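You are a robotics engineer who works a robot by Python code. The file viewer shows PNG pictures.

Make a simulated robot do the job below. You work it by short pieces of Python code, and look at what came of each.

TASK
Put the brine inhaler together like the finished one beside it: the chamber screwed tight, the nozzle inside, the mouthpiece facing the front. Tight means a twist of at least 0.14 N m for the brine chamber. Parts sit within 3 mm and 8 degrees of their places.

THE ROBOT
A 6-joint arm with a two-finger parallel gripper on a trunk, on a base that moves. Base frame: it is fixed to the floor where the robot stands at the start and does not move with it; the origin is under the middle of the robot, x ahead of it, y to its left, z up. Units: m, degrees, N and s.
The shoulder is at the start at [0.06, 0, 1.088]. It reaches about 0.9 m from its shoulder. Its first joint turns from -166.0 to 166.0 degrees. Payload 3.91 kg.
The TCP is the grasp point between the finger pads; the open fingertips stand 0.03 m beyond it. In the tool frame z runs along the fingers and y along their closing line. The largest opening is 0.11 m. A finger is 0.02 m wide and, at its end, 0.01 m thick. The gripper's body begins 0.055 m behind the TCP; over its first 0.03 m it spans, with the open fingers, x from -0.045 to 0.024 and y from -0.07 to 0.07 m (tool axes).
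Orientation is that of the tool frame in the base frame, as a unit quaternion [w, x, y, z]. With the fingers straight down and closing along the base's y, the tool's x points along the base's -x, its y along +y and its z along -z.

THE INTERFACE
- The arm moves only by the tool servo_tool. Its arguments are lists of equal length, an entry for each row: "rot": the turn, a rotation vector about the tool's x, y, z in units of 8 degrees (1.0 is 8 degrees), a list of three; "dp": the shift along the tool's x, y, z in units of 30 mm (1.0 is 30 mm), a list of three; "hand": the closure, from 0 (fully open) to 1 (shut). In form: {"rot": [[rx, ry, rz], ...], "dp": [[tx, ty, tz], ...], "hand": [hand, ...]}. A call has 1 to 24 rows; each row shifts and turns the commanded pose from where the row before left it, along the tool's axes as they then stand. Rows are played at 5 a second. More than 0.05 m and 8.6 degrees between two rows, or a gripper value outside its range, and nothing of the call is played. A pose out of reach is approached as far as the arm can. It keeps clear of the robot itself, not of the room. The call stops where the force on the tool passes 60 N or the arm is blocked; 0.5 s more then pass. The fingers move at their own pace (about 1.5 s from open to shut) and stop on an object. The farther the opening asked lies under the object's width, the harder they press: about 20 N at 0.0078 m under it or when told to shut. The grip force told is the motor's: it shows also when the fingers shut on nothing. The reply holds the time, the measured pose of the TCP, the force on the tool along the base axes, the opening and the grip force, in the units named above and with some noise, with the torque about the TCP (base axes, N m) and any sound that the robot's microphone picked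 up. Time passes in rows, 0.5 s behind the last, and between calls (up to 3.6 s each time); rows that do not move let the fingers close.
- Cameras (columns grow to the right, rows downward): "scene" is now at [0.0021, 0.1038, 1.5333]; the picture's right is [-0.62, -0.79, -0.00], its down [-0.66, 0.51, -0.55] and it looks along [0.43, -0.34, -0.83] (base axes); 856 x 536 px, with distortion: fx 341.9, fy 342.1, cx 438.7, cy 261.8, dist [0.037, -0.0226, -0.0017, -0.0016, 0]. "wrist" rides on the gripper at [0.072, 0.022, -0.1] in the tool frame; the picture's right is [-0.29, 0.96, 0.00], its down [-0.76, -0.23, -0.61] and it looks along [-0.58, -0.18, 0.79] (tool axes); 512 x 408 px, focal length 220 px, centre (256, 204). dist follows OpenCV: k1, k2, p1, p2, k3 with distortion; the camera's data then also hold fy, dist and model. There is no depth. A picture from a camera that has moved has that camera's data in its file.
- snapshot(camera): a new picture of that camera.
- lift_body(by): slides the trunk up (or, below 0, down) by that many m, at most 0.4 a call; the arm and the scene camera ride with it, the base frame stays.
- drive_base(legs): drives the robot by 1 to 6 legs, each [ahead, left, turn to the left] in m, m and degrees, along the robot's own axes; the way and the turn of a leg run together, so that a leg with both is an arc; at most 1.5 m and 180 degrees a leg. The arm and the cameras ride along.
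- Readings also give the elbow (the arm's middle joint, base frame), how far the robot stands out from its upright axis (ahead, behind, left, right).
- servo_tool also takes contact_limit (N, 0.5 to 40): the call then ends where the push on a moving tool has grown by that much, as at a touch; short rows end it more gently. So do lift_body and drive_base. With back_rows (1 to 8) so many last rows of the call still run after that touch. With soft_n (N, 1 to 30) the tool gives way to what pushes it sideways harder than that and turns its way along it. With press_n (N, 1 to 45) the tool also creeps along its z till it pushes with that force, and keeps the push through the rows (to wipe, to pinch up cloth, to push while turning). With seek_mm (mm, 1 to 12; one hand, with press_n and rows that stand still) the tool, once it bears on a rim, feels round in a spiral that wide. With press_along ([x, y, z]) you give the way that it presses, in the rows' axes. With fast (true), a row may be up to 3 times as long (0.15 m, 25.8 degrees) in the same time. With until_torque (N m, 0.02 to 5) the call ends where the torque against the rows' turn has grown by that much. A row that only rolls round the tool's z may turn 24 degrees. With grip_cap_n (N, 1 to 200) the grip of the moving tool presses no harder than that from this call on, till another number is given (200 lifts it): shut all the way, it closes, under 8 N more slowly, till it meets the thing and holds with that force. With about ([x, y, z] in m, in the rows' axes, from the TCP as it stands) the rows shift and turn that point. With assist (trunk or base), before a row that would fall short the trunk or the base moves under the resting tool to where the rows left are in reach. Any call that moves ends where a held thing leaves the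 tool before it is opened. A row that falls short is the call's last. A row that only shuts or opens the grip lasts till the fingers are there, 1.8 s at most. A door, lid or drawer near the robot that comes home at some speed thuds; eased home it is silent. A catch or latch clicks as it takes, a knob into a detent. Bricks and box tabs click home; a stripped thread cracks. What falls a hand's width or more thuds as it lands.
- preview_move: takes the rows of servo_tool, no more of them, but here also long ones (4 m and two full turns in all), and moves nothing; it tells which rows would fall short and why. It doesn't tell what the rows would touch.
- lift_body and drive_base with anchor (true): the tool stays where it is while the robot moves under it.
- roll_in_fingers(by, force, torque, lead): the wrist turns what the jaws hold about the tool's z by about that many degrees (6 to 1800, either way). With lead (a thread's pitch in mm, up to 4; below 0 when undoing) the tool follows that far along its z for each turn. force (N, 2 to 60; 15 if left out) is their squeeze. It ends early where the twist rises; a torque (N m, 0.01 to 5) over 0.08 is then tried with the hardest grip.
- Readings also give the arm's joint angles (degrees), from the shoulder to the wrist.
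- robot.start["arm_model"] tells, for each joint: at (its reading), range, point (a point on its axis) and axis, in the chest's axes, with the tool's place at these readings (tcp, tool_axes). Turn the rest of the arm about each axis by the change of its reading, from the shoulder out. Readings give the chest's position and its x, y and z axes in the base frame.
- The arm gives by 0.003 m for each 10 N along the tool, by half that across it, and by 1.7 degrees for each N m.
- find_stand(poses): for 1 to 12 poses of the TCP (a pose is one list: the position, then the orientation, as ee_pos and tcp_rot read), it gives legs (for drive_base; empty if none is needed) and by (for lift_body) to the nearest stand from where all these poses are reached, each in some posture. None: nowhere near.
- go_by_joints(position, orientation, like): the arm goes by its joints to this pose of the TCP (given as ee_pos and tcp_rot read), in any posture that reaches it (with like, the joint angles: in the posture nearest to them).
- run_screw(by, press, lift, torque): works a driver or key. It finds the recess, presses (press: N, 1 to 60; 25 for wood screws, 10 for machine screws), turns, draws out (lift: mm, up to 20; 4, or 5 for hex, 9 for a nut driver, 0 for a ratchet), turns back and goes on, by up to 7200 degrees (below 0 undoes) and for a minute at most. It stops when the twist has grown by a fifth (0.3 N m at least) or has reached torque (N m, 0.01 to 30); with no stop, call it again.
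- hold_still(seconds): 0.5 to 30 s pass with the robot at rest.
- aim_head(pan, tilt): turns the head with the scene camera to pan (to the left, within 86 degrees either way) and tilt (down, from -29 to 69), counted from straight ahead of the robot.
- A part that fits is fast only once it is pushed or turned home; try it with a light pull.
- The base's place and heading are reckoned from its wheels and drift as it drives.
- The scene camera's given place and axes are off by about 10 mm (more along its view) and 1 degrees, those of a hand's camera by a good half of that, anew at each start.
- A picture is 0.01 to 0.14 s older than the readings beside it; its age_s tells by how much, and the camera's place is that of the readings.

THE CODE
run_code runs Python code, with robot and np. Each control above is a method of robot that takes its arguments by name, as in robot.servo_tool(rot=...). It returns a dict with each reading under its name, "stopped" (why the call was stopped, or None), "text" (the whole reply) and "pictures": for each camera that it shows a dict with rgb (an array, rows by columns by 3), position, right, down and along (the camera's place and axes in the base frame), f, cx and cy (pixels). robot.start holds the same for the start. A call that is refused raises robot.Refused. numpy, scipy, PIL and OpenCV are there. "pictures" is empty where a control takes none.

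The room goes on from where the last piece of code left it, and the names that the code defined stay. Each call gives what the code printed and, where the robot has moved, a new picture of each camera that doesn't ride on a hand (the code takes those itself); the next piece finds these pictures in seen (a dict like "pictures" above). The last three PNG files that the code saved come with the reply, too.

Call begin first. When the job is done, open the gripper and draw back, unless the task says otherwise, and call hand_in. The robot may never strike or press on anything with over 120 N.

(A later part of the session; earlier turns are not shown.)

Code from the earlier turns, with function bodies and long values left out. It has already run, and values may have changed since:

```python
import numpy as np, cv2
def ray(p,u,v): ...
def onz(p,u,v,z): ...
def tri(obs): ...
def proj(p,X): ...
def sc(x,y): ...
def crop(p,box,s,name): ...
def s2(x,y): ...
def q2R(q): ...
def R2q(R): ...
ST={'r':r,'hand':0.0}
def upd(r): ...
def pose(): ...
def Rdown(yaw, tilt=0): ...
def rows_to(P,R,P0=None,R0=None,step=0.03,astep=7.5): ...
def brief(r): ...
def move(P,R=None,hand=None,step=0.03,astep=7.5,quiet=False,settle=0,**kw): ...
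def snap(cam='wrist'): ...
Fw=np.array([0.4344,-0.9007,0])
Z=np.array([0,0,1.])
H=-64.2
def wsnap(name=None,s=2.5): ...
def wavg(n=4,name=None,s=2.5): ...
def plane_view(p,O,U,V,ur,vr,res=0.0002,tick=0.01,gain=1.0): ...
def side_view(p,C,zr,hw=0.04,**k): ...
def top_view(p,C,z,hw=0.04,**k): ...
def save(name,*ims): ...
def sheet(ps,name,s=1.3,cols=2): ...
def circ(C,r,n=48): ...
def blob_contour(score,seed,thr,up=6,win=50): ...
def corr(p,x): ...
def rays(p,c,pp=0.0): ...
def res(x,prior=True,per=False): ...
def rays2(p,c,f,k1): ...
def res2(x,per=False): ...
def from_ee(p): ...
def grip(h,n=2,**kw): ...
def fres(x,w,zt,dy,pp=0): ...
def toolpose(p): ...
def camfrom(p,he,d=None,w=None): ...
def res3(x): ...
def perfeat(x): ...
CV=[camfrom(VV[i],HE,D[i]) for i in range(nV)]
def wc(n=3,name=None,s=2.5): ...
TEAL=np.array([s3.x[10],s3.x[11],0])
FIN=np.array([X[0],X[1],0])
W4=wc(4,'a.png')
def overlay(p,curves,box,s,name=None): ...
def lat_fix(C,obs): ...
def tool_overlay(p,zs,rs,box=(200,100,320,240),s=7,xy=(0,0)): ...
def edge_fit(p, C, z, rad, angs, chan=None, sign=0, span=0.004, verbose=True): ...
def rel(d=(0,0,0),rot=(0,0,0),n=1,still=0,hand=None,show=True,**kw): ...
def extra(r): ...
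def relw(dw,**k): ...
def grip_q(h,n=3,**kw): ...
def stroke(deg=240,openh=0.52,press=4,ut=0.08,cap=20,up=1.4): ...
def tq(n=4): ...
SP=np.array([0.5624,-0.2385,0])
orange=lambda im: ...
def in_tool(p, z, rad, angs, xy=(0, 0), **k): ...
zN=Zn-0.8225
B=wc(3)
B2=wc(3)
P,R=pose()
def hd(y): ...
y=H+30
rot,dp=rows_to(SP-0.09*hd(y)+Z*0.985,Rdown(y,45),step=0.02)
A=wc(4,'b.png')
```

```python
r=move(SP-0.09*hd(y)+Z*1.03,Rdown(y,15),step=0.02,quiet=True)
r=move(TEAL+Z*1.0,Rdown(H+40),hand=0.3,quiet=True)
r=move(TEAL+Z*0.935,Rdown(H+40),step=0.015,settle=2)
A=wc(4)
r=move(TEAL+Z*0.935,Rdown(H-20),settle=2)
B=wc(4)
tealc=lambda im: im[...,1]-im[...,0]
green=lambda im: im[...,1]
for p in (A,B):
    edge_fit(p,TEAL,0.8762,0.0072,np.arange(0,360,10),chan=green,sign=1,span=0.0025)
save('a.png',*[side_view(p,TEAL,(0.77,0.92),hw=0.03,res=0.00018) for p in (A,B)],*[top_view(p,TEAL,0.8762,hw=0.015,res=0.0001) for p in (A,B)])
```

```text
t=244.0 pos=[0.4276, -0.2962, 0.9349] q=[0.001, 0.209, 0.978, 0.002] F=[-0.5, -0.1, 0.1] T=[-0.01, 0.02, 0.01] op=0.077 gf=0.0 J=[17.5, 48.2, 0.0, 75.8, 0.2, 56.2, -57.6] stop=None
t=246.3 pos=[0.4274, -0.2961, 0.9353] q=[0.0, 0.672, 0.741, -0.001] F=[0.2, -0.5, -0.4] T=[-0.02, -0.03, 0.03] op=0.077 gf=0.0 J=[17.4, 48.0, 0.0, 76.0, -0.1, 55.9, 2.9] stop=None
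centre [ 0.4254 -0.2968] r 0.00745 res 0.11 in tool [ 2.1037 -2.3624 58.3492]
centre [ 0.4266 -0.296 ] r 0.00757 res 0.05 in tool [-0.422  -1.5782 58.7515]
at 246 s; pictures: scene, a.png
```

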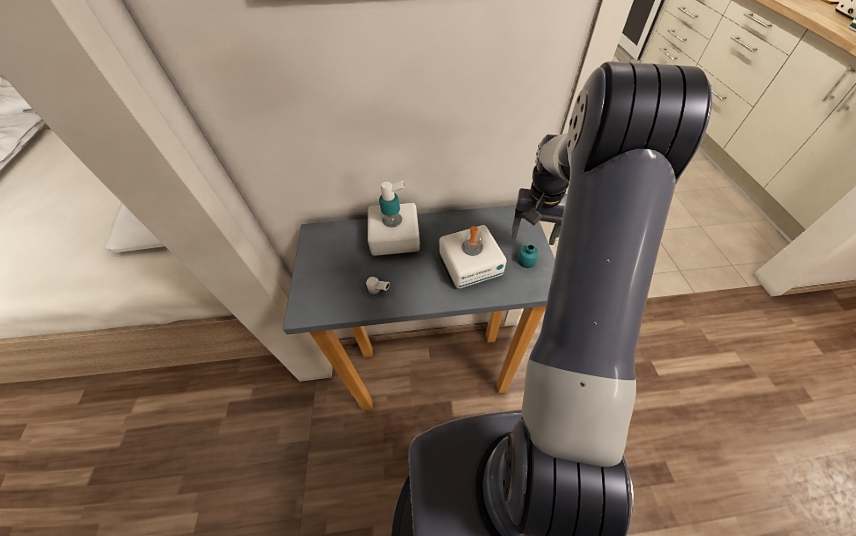

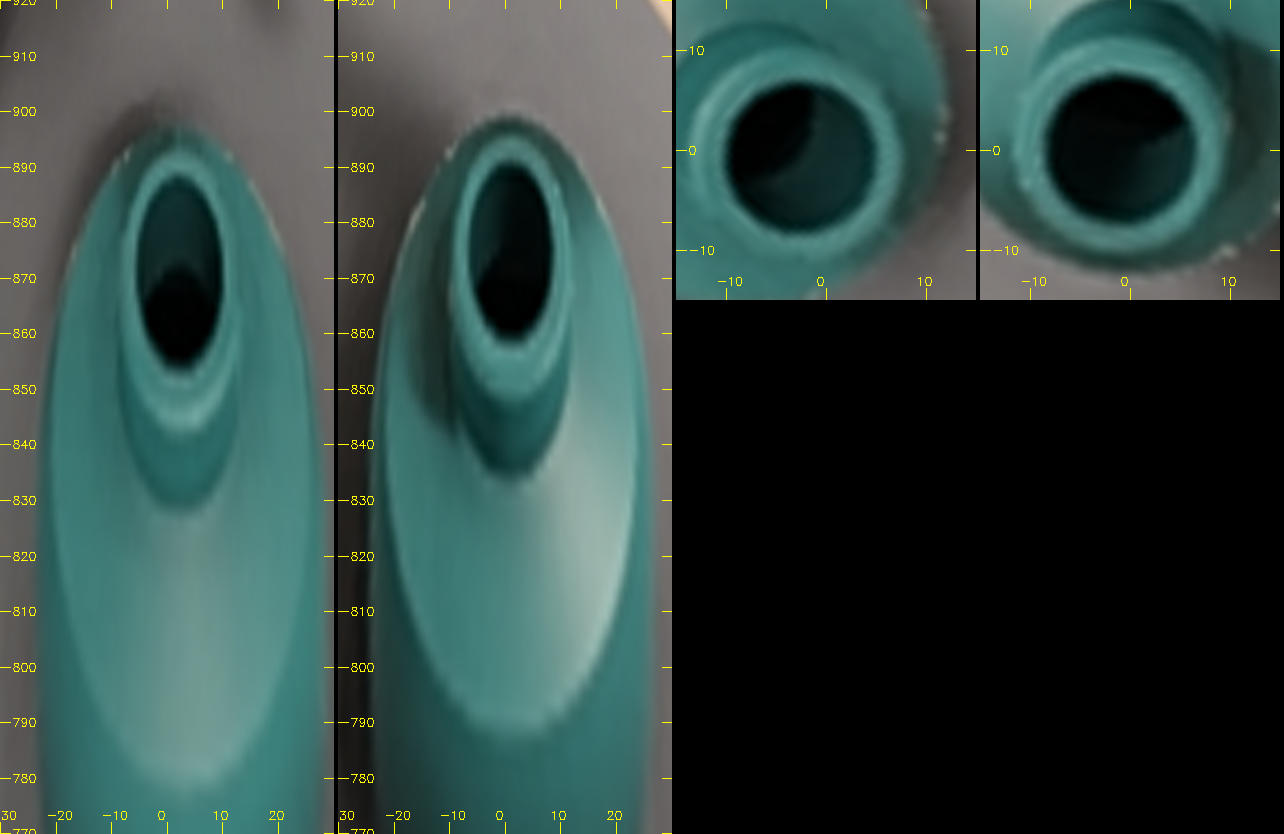

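```python
TEAL=lat_fix(TEAL,[(A,2.3),(B,1.0)]); print(TEAL)
r=move(TEAL+Z*0.93,Rdown(H-45),hand=0.36,quiet=True)
r=move(TEAL+Z*0.863,Rdown(H-45),step=0.01,settle=2,contact_limit=4)
A=wc(3); edge_fit(A,TEAL,0.8755,0.0075,np.arange(0,360,10),chan=green,sign=1,span=0.003)
r=grip(0.49,2); r=grip(1.0,4,grip_cap_n=8)
A=wc(3); edge_fit(A,TEAL,0.8755,0.0075,np.arange(0,360,10),chan=green,sign=1,span=0.003)
r=grip(0.44,2)
r=rel(rot=(0,0,-90),n=5,still=2)
B=wc(3); edge_fit(B,TEAL,0.8755,0.0075,np.arange(0,360,10),chan=green,sign=1,span=0.003)
save('a.png',*[tool_overlay(p,[p['tP'][2]-0.8755,p['tP'][2]-0.821],[0.0075,0.0242],s=5,box=(195,105,325,245)) for p in (A,B)])
```

```text
[ 0.4263 -0.298   0.    ]
t=250.8 pos=[0.4262, -0.2968, 0.8625] q=[0.0, 0.814, 0.58, 0.002] F=[0.3, 0.3, -0.3] T=[0.0, 0.01, -0.01] op=0.0709 gf=0.1 J=[17.8, 56.1, 0.0, 76.2, 0.4, 47.8, 26.7] stop=None
centre [ 0.4263 -0.297 ] r 0.00867 res 0.3 in tool [  0.0334   0.6779 -13.1268]
t=252.1 pos=[0.4259, -0.2971, 0.8627] q=[-0.001, 0.814, 0.58, 0.002] F=[-1.0, 0.1, 0.0] T=[0.04, -0.03, 0.02] op=0.0558 gf=0.0 J=[17.8, 56.1, 0.0, 76.0, 0.3, 48.0, 26.7] stop=None
t=253.6 pos=[0.426, -0.2968, 0.8628] q=[-0.001, 0.814, 0.58, 0.003] F=[-0.9, -0.7, 2.1] T=[-0.05, -0.02, -0.01] op=0.0484 gf=7.0 J=[17.8, 56.1, 0.0, 76.0, 0.3, 48.1, 26.8] stop=None
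centre [ 0.426  -0.2965] r 0.00864 res 0.25 in tool [ -0.1362   0.2987 -12.636 ]
t=254.4 pos=[0.4261, -0.2965, 0.862] q=[-0.002, 0.815, 0.58, 0.004] F=[0.5, 0.7, -0.1] T=[0.01, 0.0, 0.04] op=0.0613 gf=0.0 J=[17.8, 56.2, 0.0, 76.0, 0.3, 48.1, 26.9] stop=None
t=256.0 pos=[0.4261, -0.2967, 0.8628] q=[0.001, 0.165, 0.986, 0.0] F=[-0.1, 0.2, 0.3] T=[-0.02, -0.02, 0.01] op=0.0613 gf=0.1 J=[17.8, 56.0, 0.0, 76.2, 0.3, 47.8, -63.2] stop=None
    mean force: [-0.03, 0.21, -0.04]
centre [ 0.4246 -0.2958] r 0.0077 res 0.08 in tool [  1.3678  -0.0424 -12.8473]
at 256 s; pictures: scene, a.png
```

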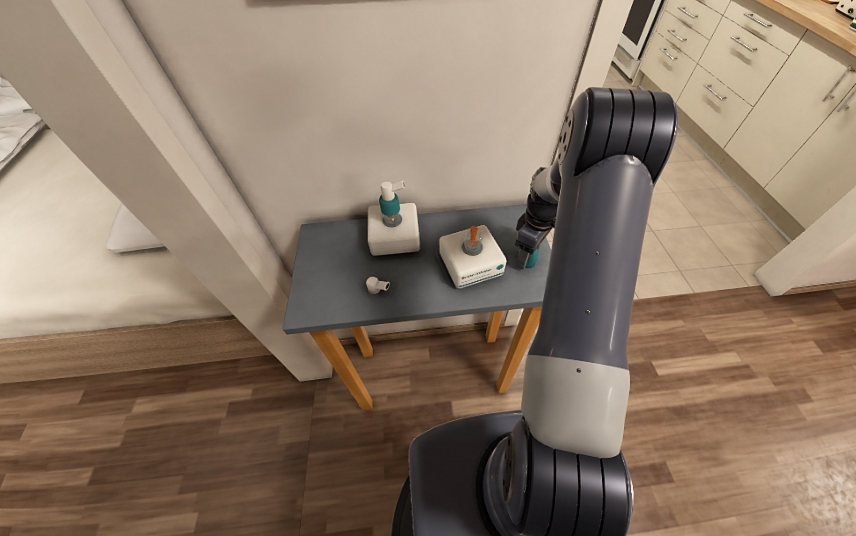

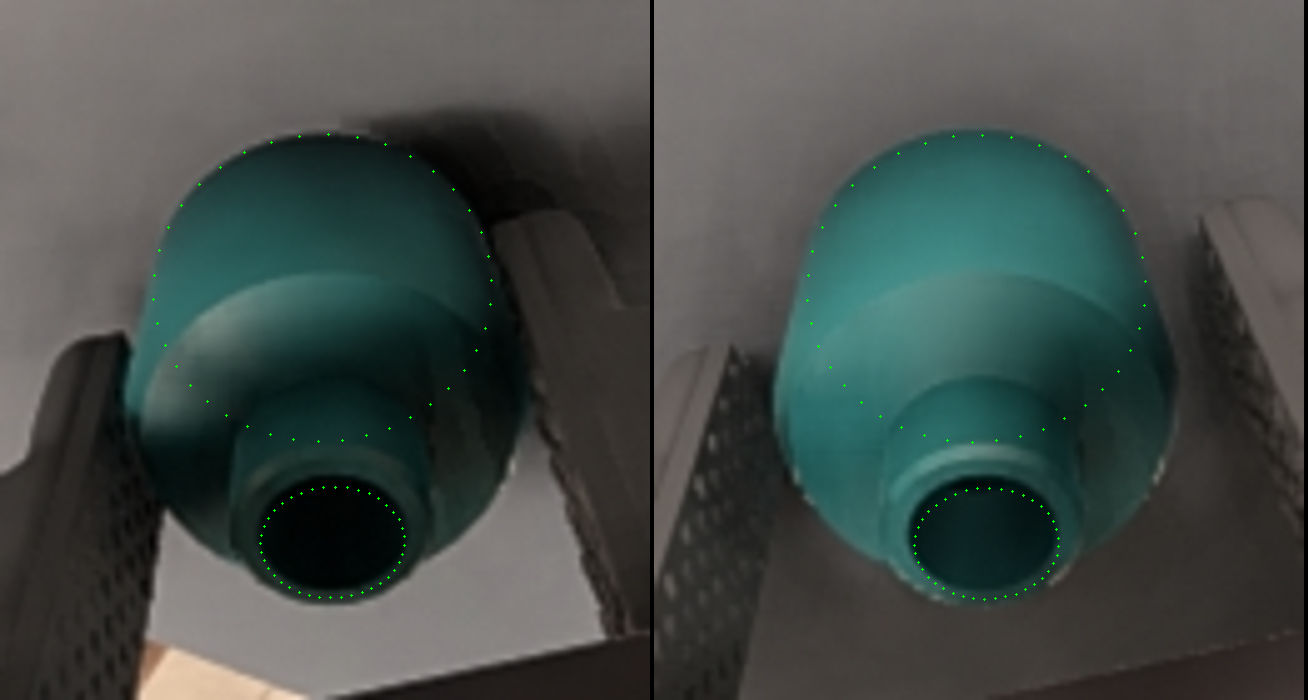

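```python
r=grip(0.51,2); r=grip(1.0,4,grip_cap_n=20)
A=wc(3); Ztl=A['tP'][2]; zT=Ztl-0.821; print(zT)
in_tool(A,zT,0.0245,np.arange(-80,81,5),chan=tealc,sign=-1,span=0.003)
P,R=pose()
r=move(P+Z*0.155,R,step=0.025,quiet=True)
r=move(SP+Z*(0.972+zT),Rdown(H+45),step=0.02,settle=2)
B=wc(4)
in_tool(B,zT,0.0245,np.arange(-80,81,5),chan=tealc,sign=-1,span=0.003)
c=edge_fit(B,SP,0.8915,0.0261,np.arange(-90,91,5),sign=1)
zt=B['tP'][2]
save('a.png',tool_overlay(B,[zT,zt-0.936,zt-0.8915],[0.0245,0.021,0.026],s=6,box=(195,90,325,245)))
```

```text
t=256.8 pos=[0.426, -0.2966, 0.8627] q=[0.001, 0.164, 0.986, 0.002] F=[0.8, 0.4, -0.4] T=[-0.01, 0.02, 0.02] op=0.0532 gf=0.0 J=[17.8, 56.1, 0.0, 76.1, 0.2, 48.0, -63.2] stop=None
t=258.0 pos=[0.426, -0.2969, 0.8619] q=[0.0, 0.164, 0.986, 0.003] F=[-0.7, 0.6, -1.1] T=[0.01, -0.03, 0.01] op=0.0478 gf=19.8 J=[17.8, 56.2, 0.0, 75.9, 0.1, 48.2, -63.2] stop=None
0.041050871808149925
centre [ 0.0009 -0.0001] r 0.02434 res 0.09 in tool [ 0.8696 -0.1034 41.0509]
t=262.1 pos=[0.5638, -0.24, 1.0118] q=[0.002, 0.168, 0.986, 0.001] F=[-0.8, 0.9, -1.0] T=[-0.02, 0.02, 0.01] op=0.0478 gf=19.6 J=[1.0, 39.1, 0.0, 76.3, 0.3, 64.3, -46.0] stop=None
centre [0.0015 0.    ] r 0.02373 res 0.11 in tool [ 1.5091  0.002  41.0509]
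centre [ 0.5625 -0.2393] r 0.0258 res 0.09 in tool [  2.5825  -0.3185 120.6126]
at 262 s; pictures: scene, a.png
```

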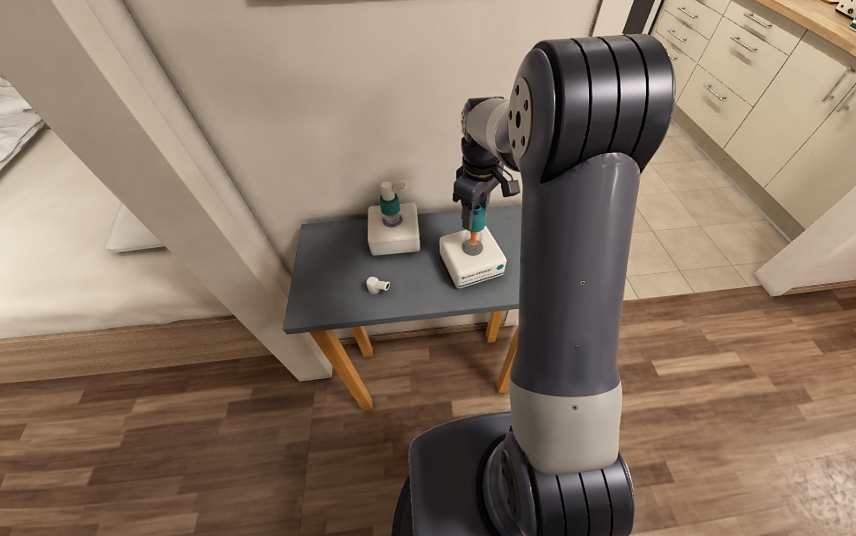

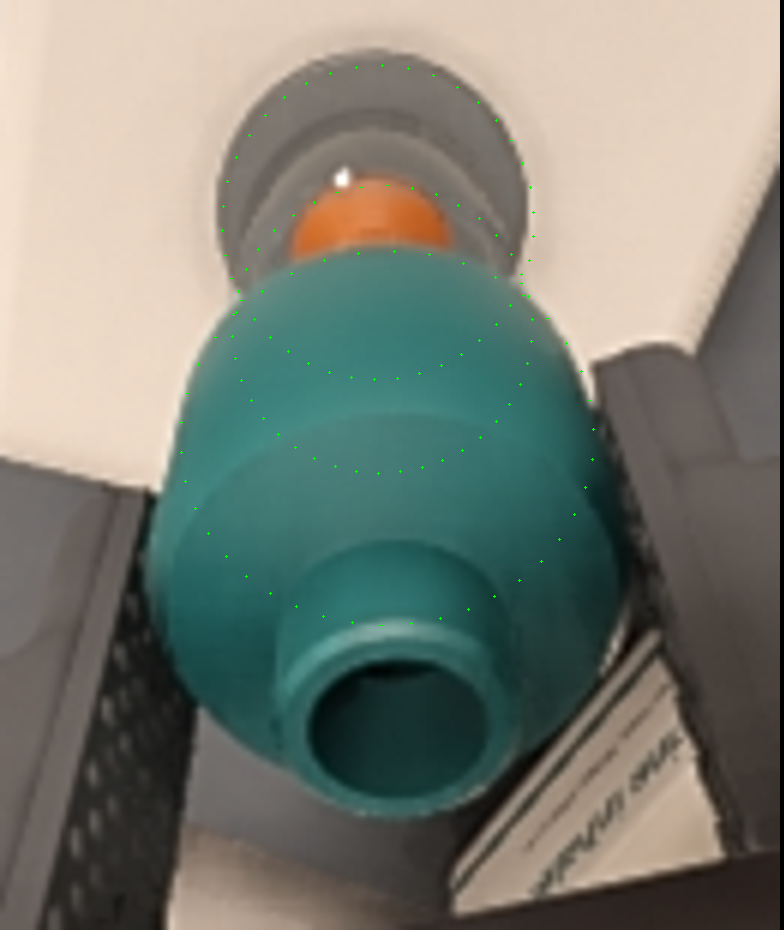

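```python
r=rel((1.5,-0.3,0),still=1,show=False)
r=rel((0,0,28),n=8,still=2,contact_limit=3)
B=wc(4)
c=edge_fit(B,SP,0.8915,0.0261,np.arange(-80,81,5),sign=1)
zt=B['tP'][2]
save('a.png',tool_overlay(B,[zT,zt-0.8915],[0.0245,0.026],s=6,box=(195,90,325,245)))
```

```text
t=264.7 pos=[0.5622, -0.2375, 0.9847] q=[0.002, 0.168, 0.986, 0.001] F=[-0.5, 0.2, -0.7] T=[0.0, -0.01, -0.02] op=0.0478 gf=19.7 J=[1.2, 41.4, 0.0, 78.0, 0.3, 60.4, -46.1] stop=None
    mean force: [0.03, -0.28, -0.25]
centre [ 0.5627 -0.238 ] r 0.02579 res 0.07 in tool [ 0.9894  0.0347 92.8083]
at 265 s; pictures: scene, a.png
```

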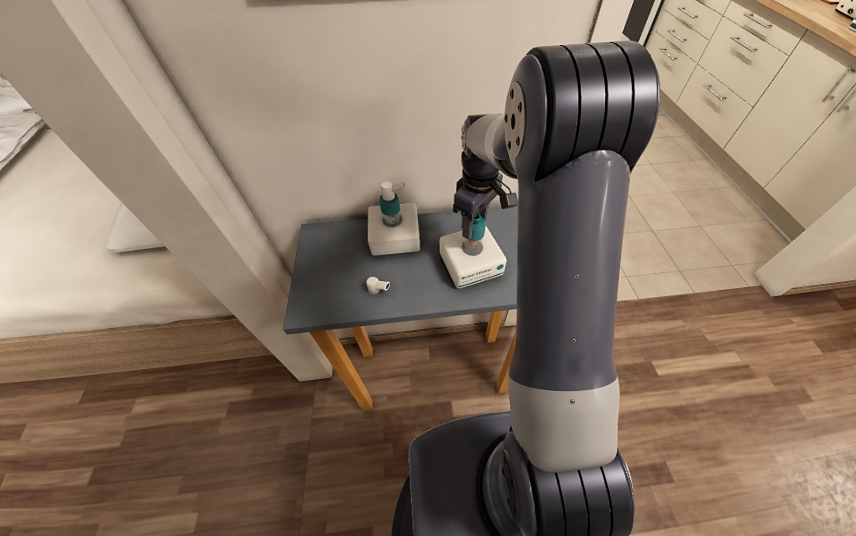

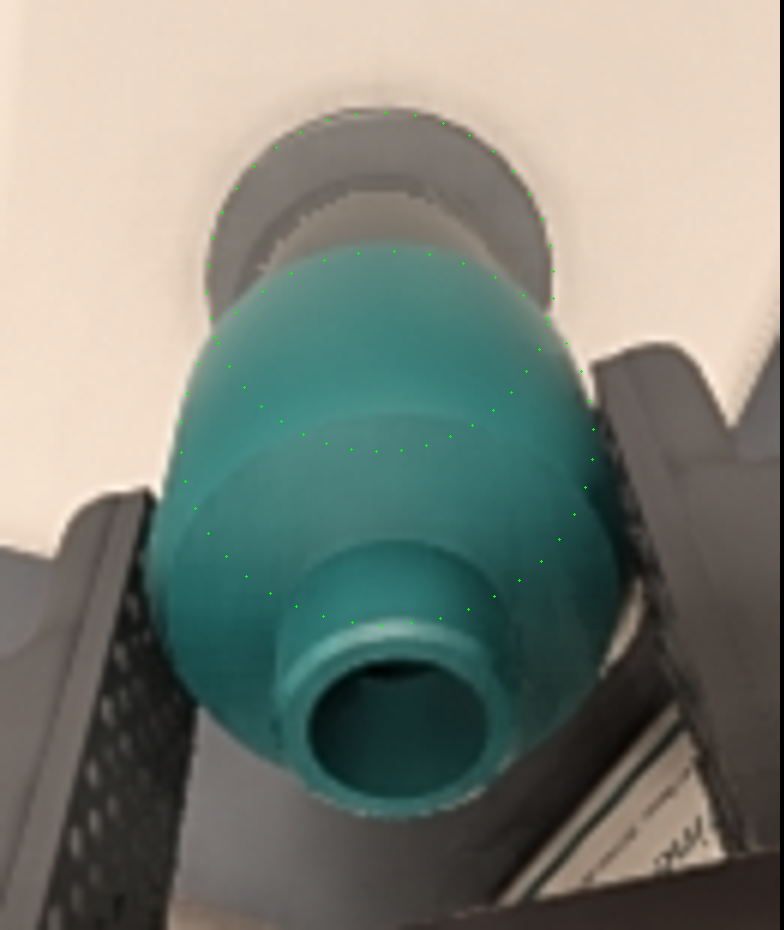

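```python
r=rel((0,0,19),n=19,contact_limit=4)
print(tq(2), 'bottom z',ST['r']['ee_pos'][2]-zT)
B=wc(4)
c=edge_fit(B,SP,0.8915,0.0261,np.arange(-70,71,5),sign=1)
zt=B['tP'][2]
save('a.png',tool_overlay(B,[zT,zt-0.8915],[0.0245,0.026],s=6,box=(195,90,325,245)))
```

```text
t=268.4 pos=[0.5625, -0.2386, 0.9715] q=[0.001, 0.168, 0.986, 0.002] F=[1.8, -1.8, -1.5] T=[0.08, 0.04, -0.03] op=0.0478 gf=19.7 J=[1.2, 42.6, 0.0, 78.5, 0.4, 58.8, -46.2] stop=stopped in row 16: the force on the tool changed by as much as was asked; the commanded pose now lies on the row's line, as far along as the tool got
    heard: snap
(array([ 0.065,  0.01 , -0.015]), array([ 1.85, -1.15, -0.55])) bottom z 0.9304491281918501
centre [ 0.5623 -0.2385] r 0.02577 res 0.09 in tool [ 0.9209 -0.3499 80.503 ]
at 269 s; pictures: scene, a.png
```

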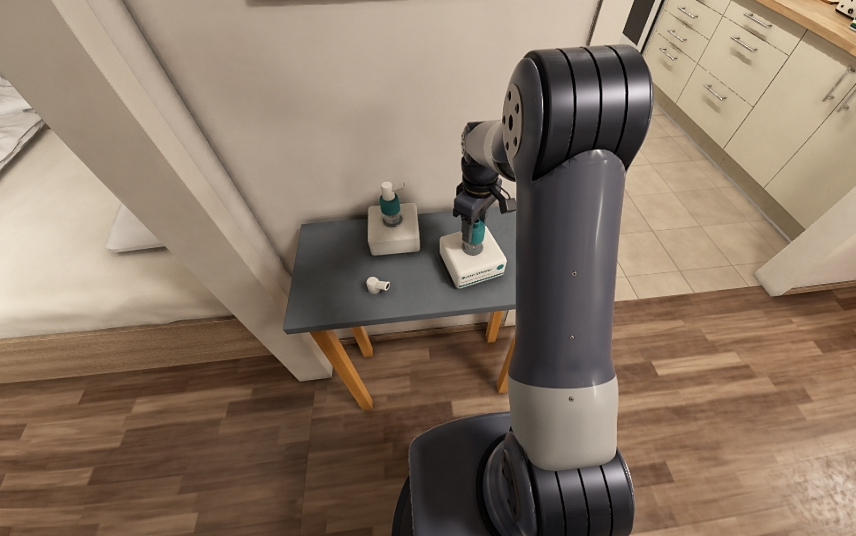

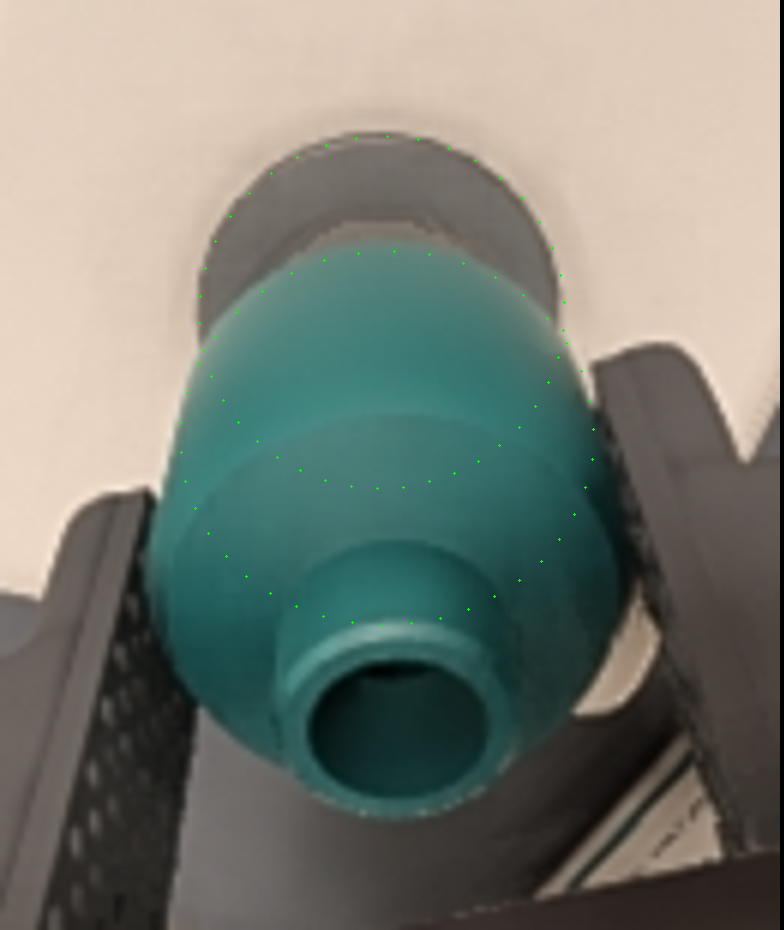

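```python
r=rel(n=1,still=8,press_n=12)
print('bottom z',r['ee_pos'][2]-zT)
for k in range(7):
    r=rel((0,0,-(3 if k==0 else 1)),n=1,still=3)
    if r['mean force'][2]<-3: break
print('bottom z',r['ee_pos'][2]-zT)
```

```text
t=271.4 pos=[0.5624, -0.2386, 0.9715] q=[0.002, 0.168, 0.986, 0.001] F=[1.3, 0.7, 11.0] T=[0.13, -0.01, -0.02] op=0.0478 gf=19.7 J=[1.2, 42.6, 0.0, 78.5, 0.4, 58.7, -46.2] stop=None
    mean force: [1.49, 0.52, 11.15]
bottom z 0.9304491281918501
t=272.3 pos=[0.5624, -0.2386, 0.9715] q=[0.002, 0.168, 0.986, 0.001] F=[1.1, -0.7, 6.7] T=[0.12, 0.02, -0.02] op=0.0478 gf=20.1 J=[1.2, 42.6, 0.0, 78.6, 0.4, 58.7, -46.2] stop=None
    mean force: [1.81, 0.1, 5.6]
t=273.2 pos=[0.5624, -0.2386, 0.9715] q=[0.002, 0.168, 0.986, 0.001] F=[1.3, -1.0, 3.8] T=[0.09, 0.0, -0.01] op=0.0478 gf=19.8 J=[1.2, 42.6, 0.0, 78.6, 0.4, 58.6, -46.2] stop=None
    mean force: [1.65, -0.14, 3.54]
t=274.1 pos=[0.5624, -0.2386, 0.9715] q=[0.002, 0.168, 0.986, 0.001] F=[2.3, -1.2, 2.1] T=[0.02, -0.04, -0.01] op=0.0478 gf=20.1 J=[1.2, 42.5, 0.0, 78.6, 0.4, 58.6, -46.2] stop=None
    mean force: [1.7, -0.41, 1.82]
t=275.0 pos=[0.5624, -0.2386, 0.9715] q=[0.002, 0.168, 0.986, 0.001] F=[1.8, 0.1, -1.6] T=[-0.01, -0.04, 0.01] op=0.0478 gf=19.4 J=[1.2, 42.5, 0.0, 78.6, 0.4, 58.6, -46.2] stop=None
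    mean force: [2.66, -0.65, -0.81]
t=275.9 pos=[0.5624, -0.2386, 0.9715] q=[0.002, 0.168, 0.986, 0.001] F=[2.0, -0.2, -3.9] T=[0.06, -0.07, -0.01] op=0.0478 gf=20.3 J=[1.2, 42.5, 0.0, 78.6, 0.4, 58.7, -46.2] stop=None
    mean force: [2.21, 0.24, -3.49]
bottom z 0.9304491281918501
at 276 s; pictures: scene
```

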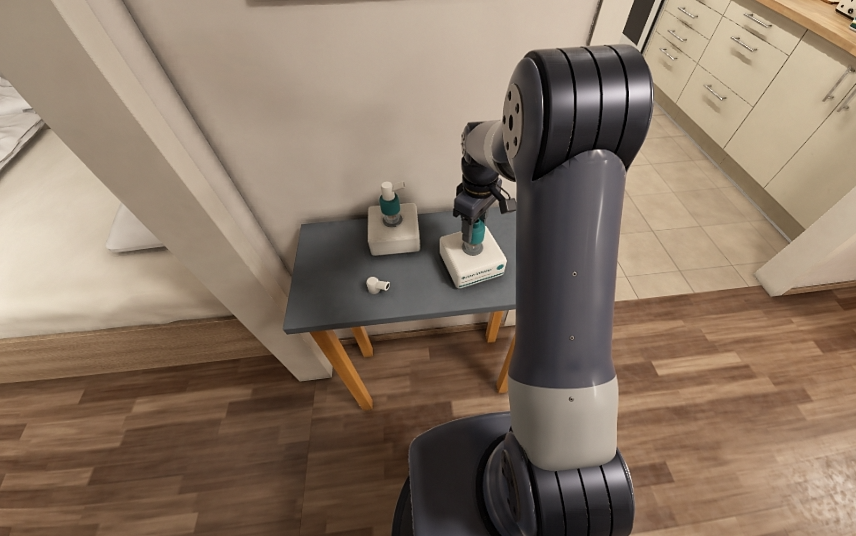

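```python
r=rel((0,0,1.3),n=1,still=2)
r=grip(0.25,3)
P,R=pose()
r=move(P+Z*0.07,R,step=0.015,quiet=True)
y=H+30
r=move(SP-0.07*hd(y)+Z*1.05,Rdown(y,15),hand=0.1,quiet=True)
r=move(SP-0.096*hd(y)+Z*0.986,Rdown(y,45),step=0.02,settle=2)
A=wc(4,'b.png')
save('a.png',side_view(CV[8],FIN,(0.87,0.995),hw=0.035,res=0.00012),side_view(A,SP,(0.87,0.995),hw=0.035,res=0.00012))
print(CV[8]['position']-FIN,A['position']-SP)
```

```text
t=276.6 pos=[0.5624, -0.2386, 0.9715] q=[0.002, 0.168, 0.986, 0.001] F=[2.2, 0.2, -1.8] T=[0.01, -0.08, -0.02] op=0.0478 gf=20.2 J=[1.2, 42.5, 0.0, 78.6, 0.4, 58.7, -46.2] stop=None
    mean force: [1.8, 0.19, -1.47]
t=278.0 pos=[0.5624, -0.2385, 0.9722] q=[0.002, 0.168, 0.986, 0.001] F=[0.5, 1.0, 0.0] T=[-0.01, -0.02, -0.03] op=0.083 gf=0.1 J=[1.2, 42.5, 0.0, 78.6, 0.4, 58.8, -46.2] stop=None
t=282.2 pos=[0.4832, -0.1824, 0.9855] q=[0.361, 0.276, 0.884, -0.111] F=[0.1, -1.4, 0.1] T=[0.03, 0.02, -0.02] op=0.0989 gf=0.1 J=[23.9, 28.0, 0.0, 116.6, 82.3, 34.7, -124.5] stop=None
[-0.0831  0.2031  1.0058] [-0.1687  0.1399  1.0084]
at 282 s; pictures: scene, b.png, a.png
```

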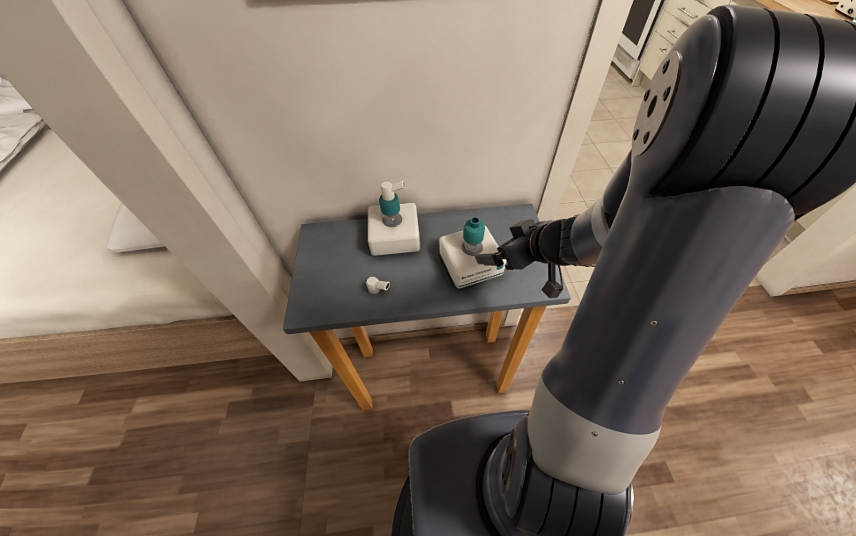

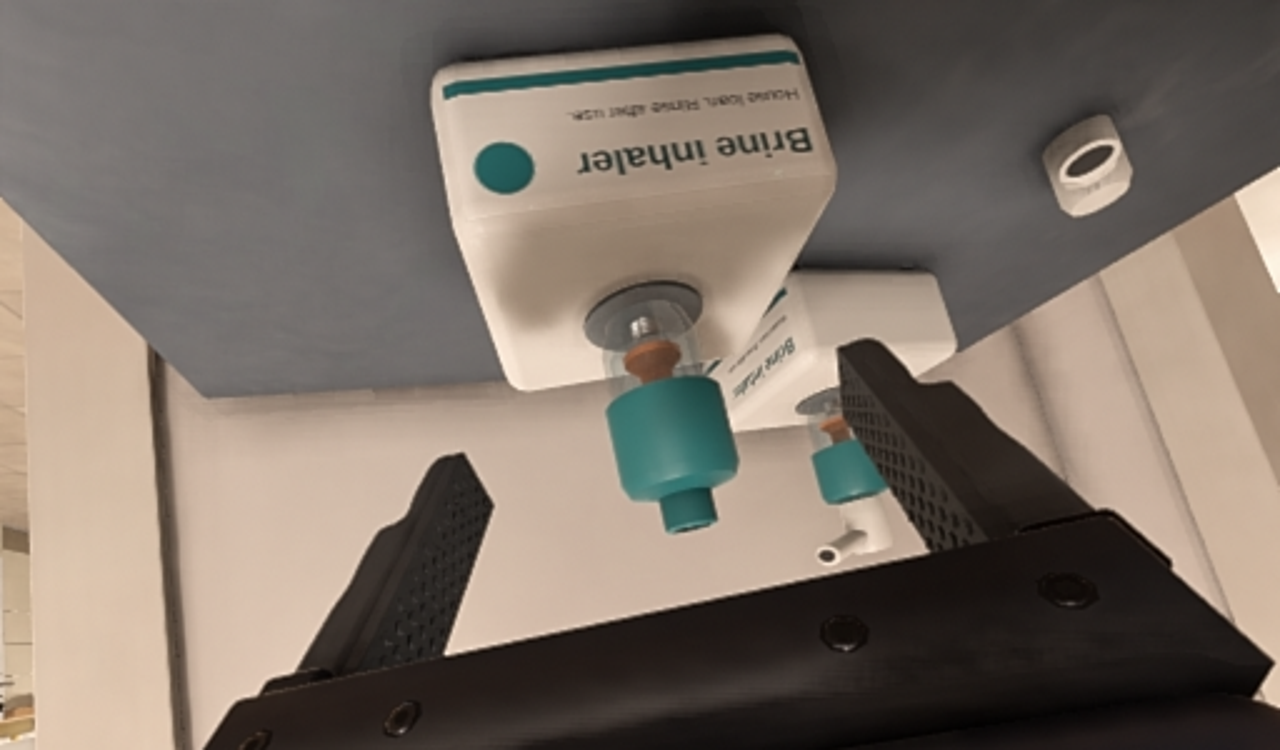

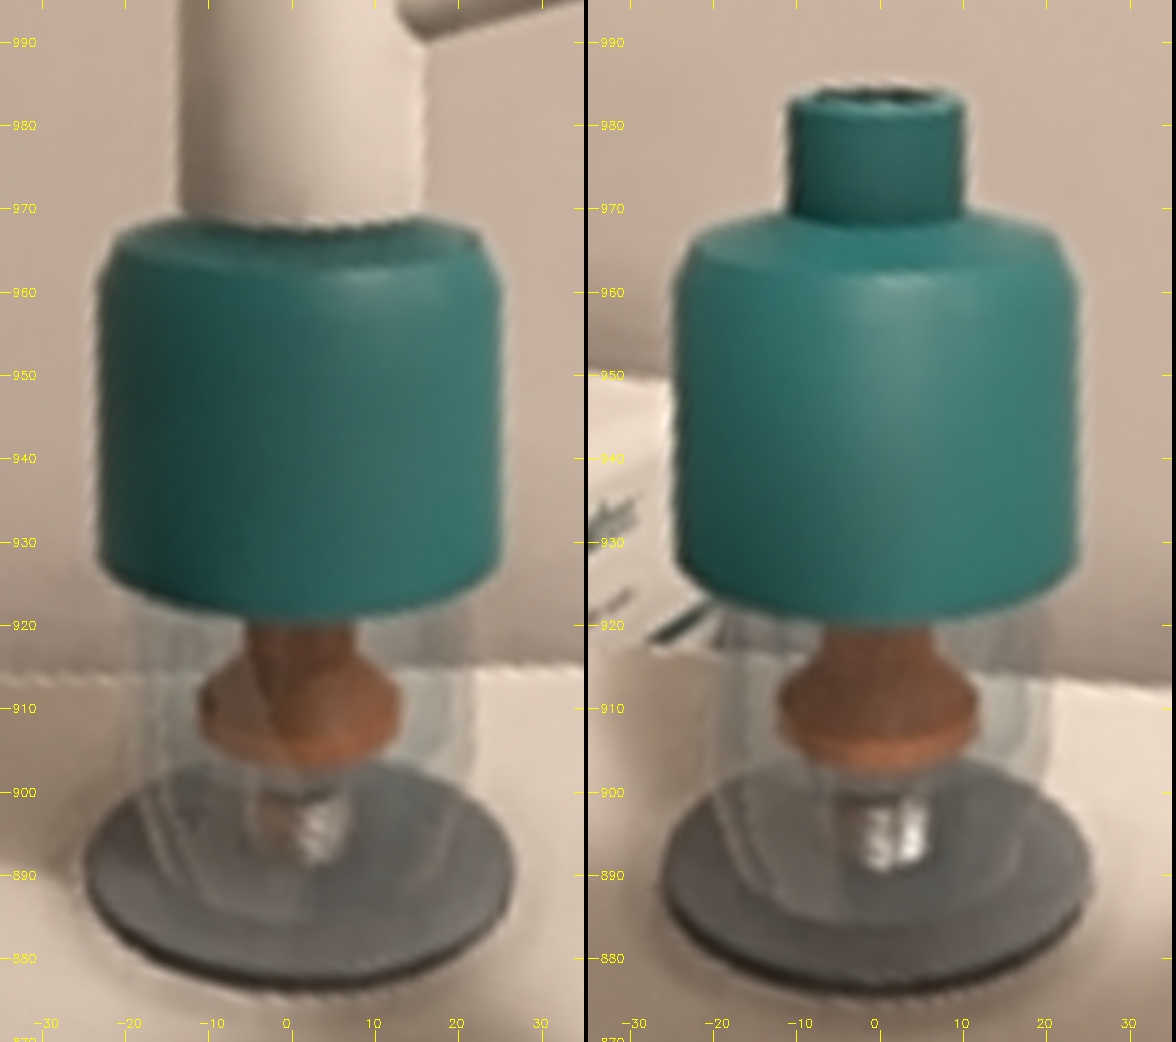

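```python
r=move(SP-0.09*hd(y)+Z*1.07,Rdown(y,15),step=0.02,quiet=True)
r=move(SP+0.03*Fw+Z*1.08,Rdown(H),settle=2,quiet=True)
TB=wc(3)
r=move(FIN-0.01*Fw+Z*1.09,Rdown(H),settle=2)
TF=wc(3)
MP,e=tri([(CV[4],(1303-665)/1.3,(560-377)/1.3),(CV[3],348/1.3,(685-377)/1.3),(W4,1215/2.5,128/2.5)]); print(MP,e)
MP[2]=0
r=move(MP+Z*1.06,Rdown(H),quiet=True,hand=0.4)
r=move(MP+Z*0.93,Rdown(H),step=0.02,settle=2)
M1=wc(4,'b.png')
save('a.png',top_view(TB,SP,0.886,hw=0.10,res=0.0003),top_view(TF,FIN,0.886,hw=0.10,res=0.0003))
save('c.png',top_view(TF,FIN,1.003,hw=0.055,res=0.0002),top_view(M1,MP,0.856,hw=0.055,res=0.0002))
```

```text
t=287.8 pos=[0.7805, -0.2541, 1.0905] q=[0.003, 0.532, 0.846, -0.001] F=[0.2, -0.1, -0.4] T=[0.04, 0.03, -0.01] op=0.0989 gf=0.1 J=[-16.6, 58.1, 0.0, 28.3, -0.1, 93.3, 16.7] stop=None
[ 0.7713 -0.0929  0.8495] [0.0023545632929127714, 0.002248579181777838, 0.00010841018278730225]
t=291.3 pos=[0.7707, -0.0922, 0.9284] q=[-0.002, 0.531, 0.848, 0.001] F=[-0.6, -0.6, -0.1] T=[-0.02, 0.0, -0.01] op=0.0661 gf=0.1 J=[-28.1, 49.1, 0.0, 75.3, 0.0, 55.7, 28.1] stop=None
at 291 s; pictures: scene, b.png, a.png, c.png
```

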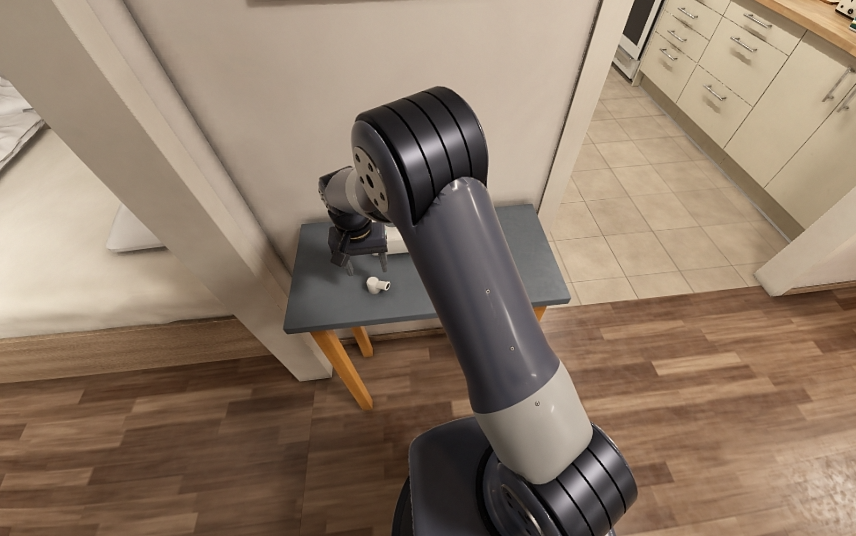

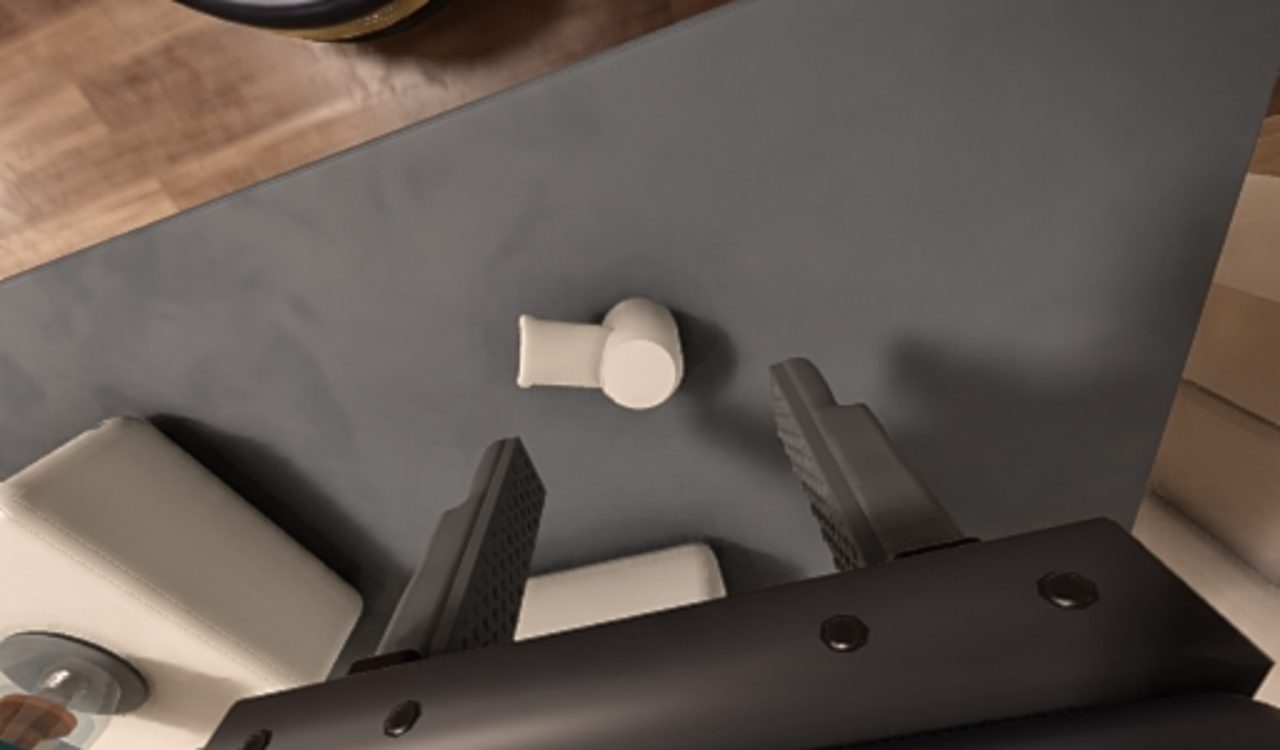

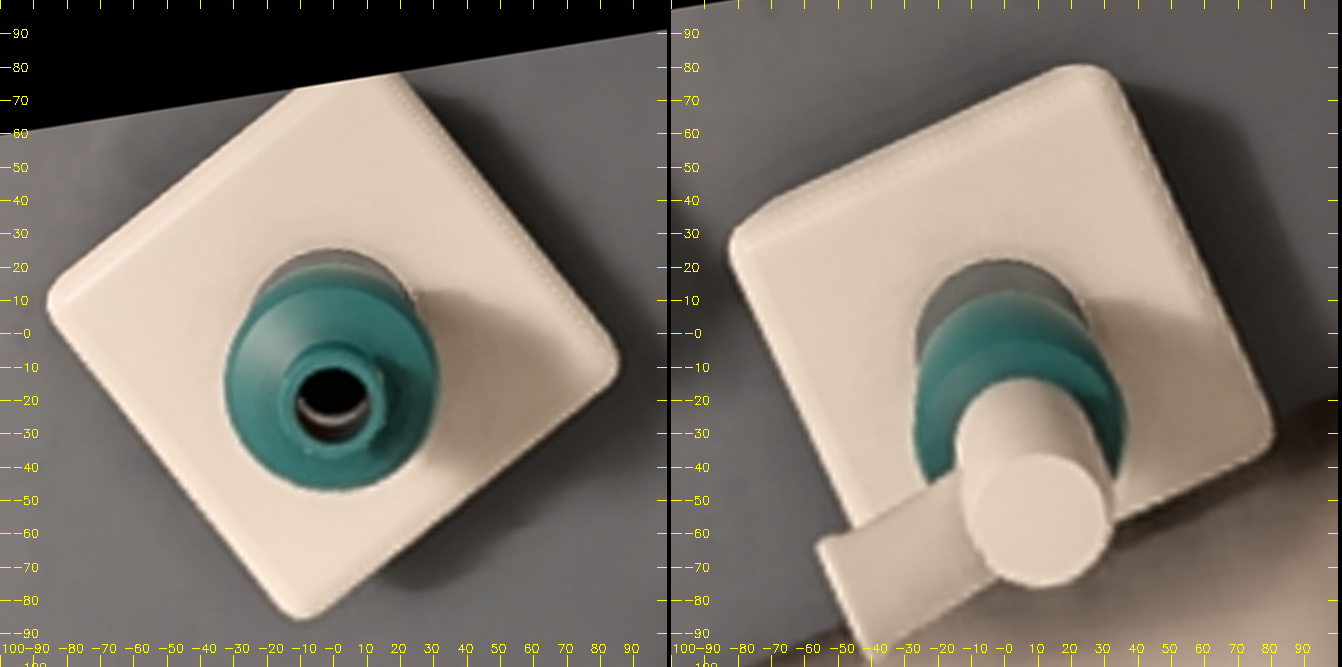

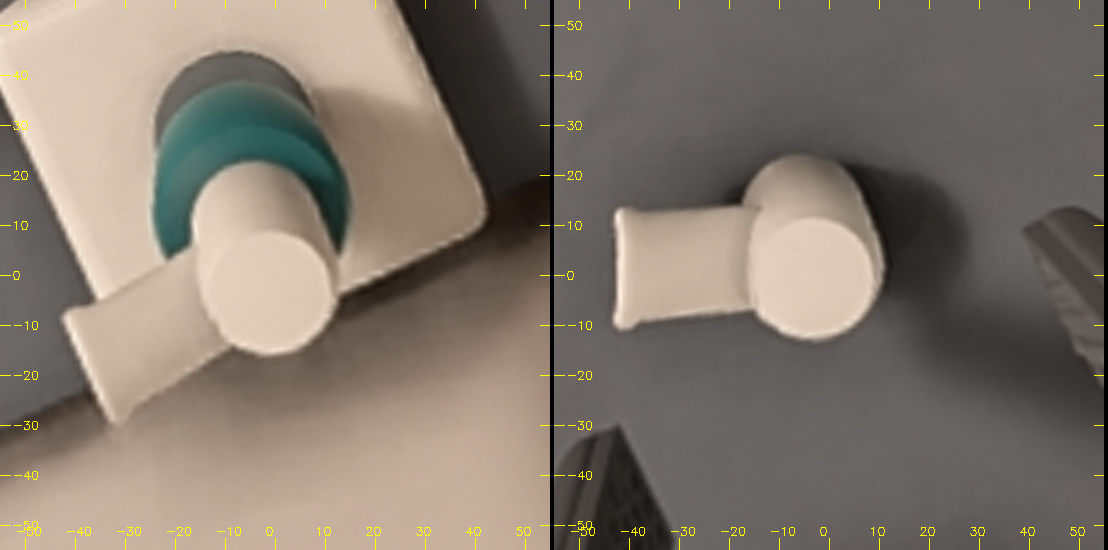

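```python
MP=MP+np.array([-0.003,-0.0005,0])
r=move(MP+Z*0.92,Rdown(-90),settle=2,quiet=True,hand=0.5)
M2=wc(4)
r=move(MP+Z*0.92,Rdown(0),settle=2)
M3=wc(4)
for p in (M1,M2,M3):
    edge_fit(p,MP,0.858,0.0122,np.arange(125,236,6),sign=-1,span=0.003)
save('a.png',*[side_view(p,MP,(0.77,0.90),hw=0.03,res=0.00018) for p in (M2,M3)])
save('b.png',*[top_view(p,MP,0.858,hw=0.05,res=0.00016) for p in (M2,M3)])
```

```text
t=295.5 pos=[0.7673, -0.0939, 0.9226] q=[-0.002, -0.002, 1.0, -0.001] F=[0.1, 0.9, -0.6] T=[-0.02, 0.03, 0.01] op=0.0548 gf=0.1 J=[-27.8, 49.5, 0.0, 75.9, -0.2, 54.7, -36.6] stop=None
centre [ 0.7676 -0.0911] r 0.01349 res 0.07 in tool [ 1.6792 -2.2076 69.9005]
centre [ 0.7701 -0.0885] r 0.01498 res 0.05 in tool [ 4.4831  0.949  60.6614]
centre [ 0.7662 -0.0936] r 0.01267 res 0.06 in tool [ 0.7831  0.1137 63.9917]
at 296 s; pictures: scene, a.png, b.png
```

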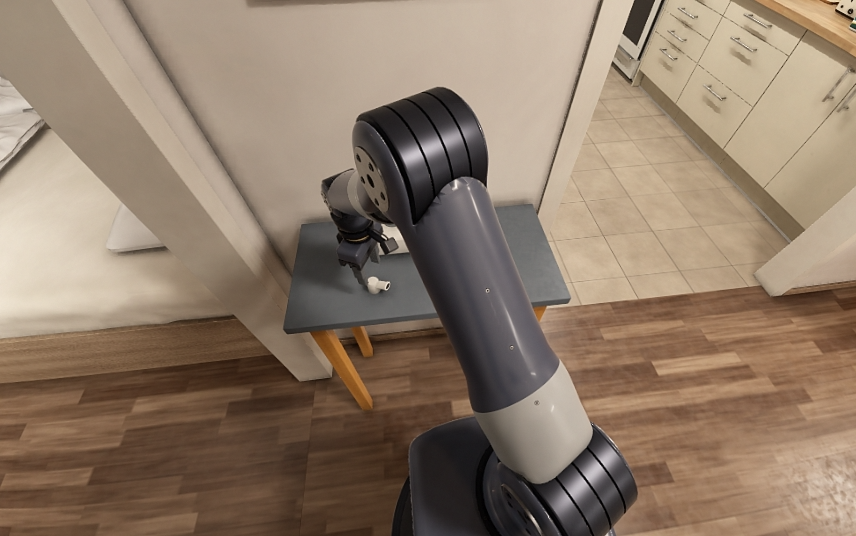

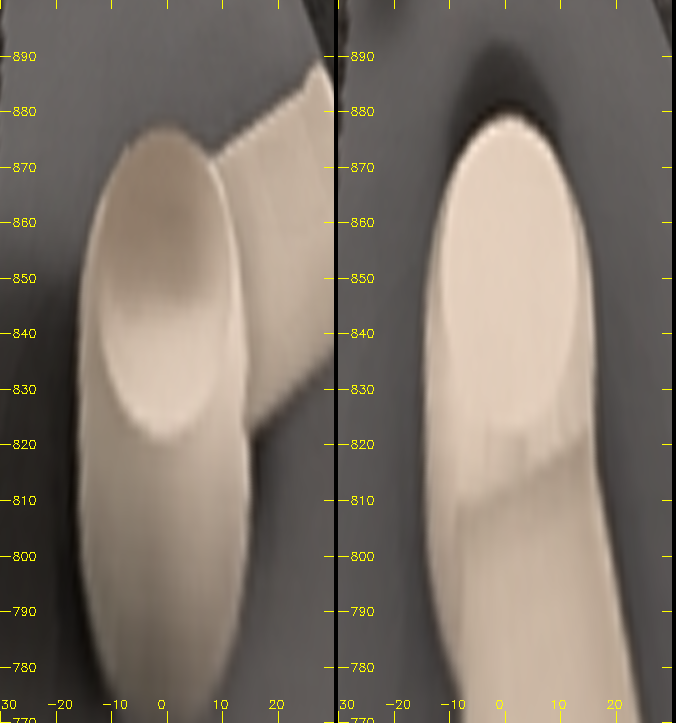

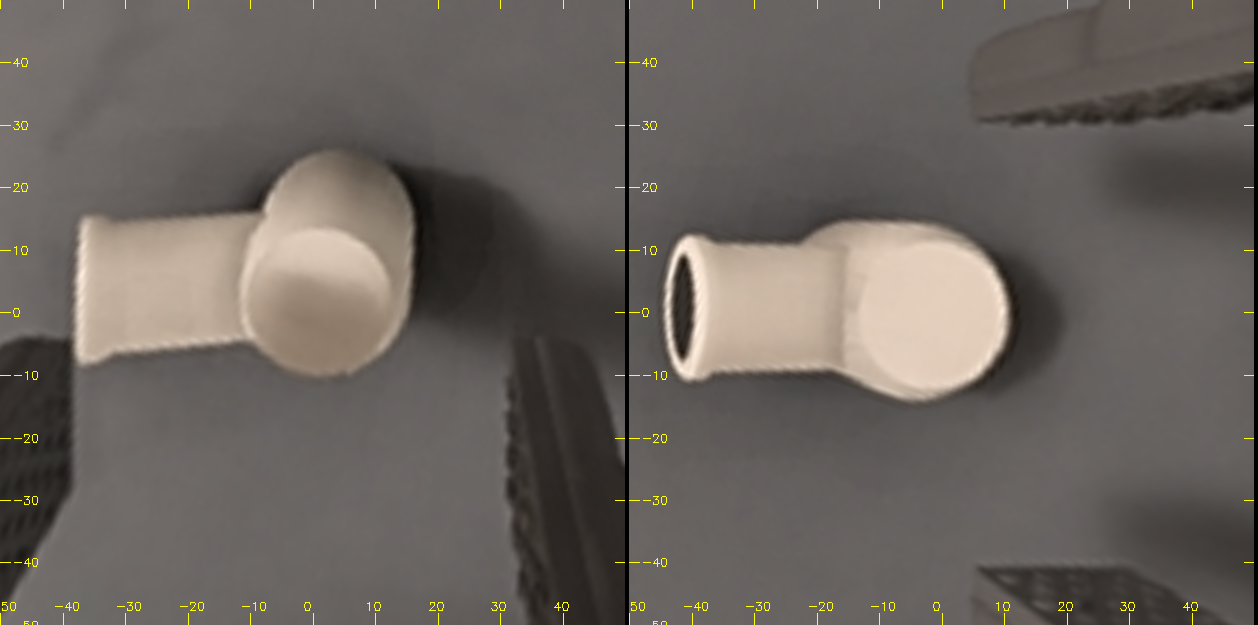

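```python
MP=lat_fix(MP,[(M2,-0.5),(M3,0.8)]); print(MP)
for z in (0.853,0.855):
  for p in (M1,M2,M3):
    edge_fit(p,MP,z,0.0128,np.arange(125,236,6),sign=-1,span=0.003)
r=move(MP+Z*0.90,Rdown(0),quiet=True)
r=move(MP+Z*0.860,Rdown(0),step=0.008,settle=2,contact_limit=4)
A=wc(4); edge_fit(A,MP,0.855,0.0128,np.arange(125,236,6),sign=-1,span=0.003)
zt=A['tP'][2]
save('a.png',tool_overlay(A,[zt-0.855,zt-0.8205],[0.0122,0.0148],s=7,box=(205,95,325,225)))
```

```text
[ 0.7686 -0.0943  0.    ]
centre [ 0.768  -0.0932] r 0.01393 res 0.04 in tool [-0.2892 -2.8145 74.895 ]
centre [ 0.7694 -0.0909] r 0.01509 res 0.05 in tool [ 2.1024  0.226  65.6622]
centre [ 0.7684 -0.0941] r 0.01297 res 0.07 in tool [-1.4448 -0.4086 68.9844]
centre [ 0.7678 -0.0923] r 0.01381 res 0.05 in tool [ 0.5539 -2.5438 72.8973]
centre [ 0.7697 -0.0898] r 0.0152 res 0.04 in tool [ 3.2022  0.5863 63.6618]
centre [ 0.7676 -0.0939] r 0.01285 res 0.06 in tool [-0.5592 -0.1924 66.9873]
t=298.3 pos=[0.7688, -0.0957, 0.8603] q=[0.001, -0.003, 1.0, 0.002] F=[0.3, 0.6, 0.3] T=[-0.02, 0.02, -0.05] op=0.0548 gf=0.1 J=[-27.6, 56.4, 0.0, 75.7, 0.2, 47.8, -37.1] stop=None
centre [ 0.7693 -0.0935] r 0.01226 res 0.03 in tool [0.3898 1.722  5.8005]
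at 298 s; pictures: scene, a.png
```

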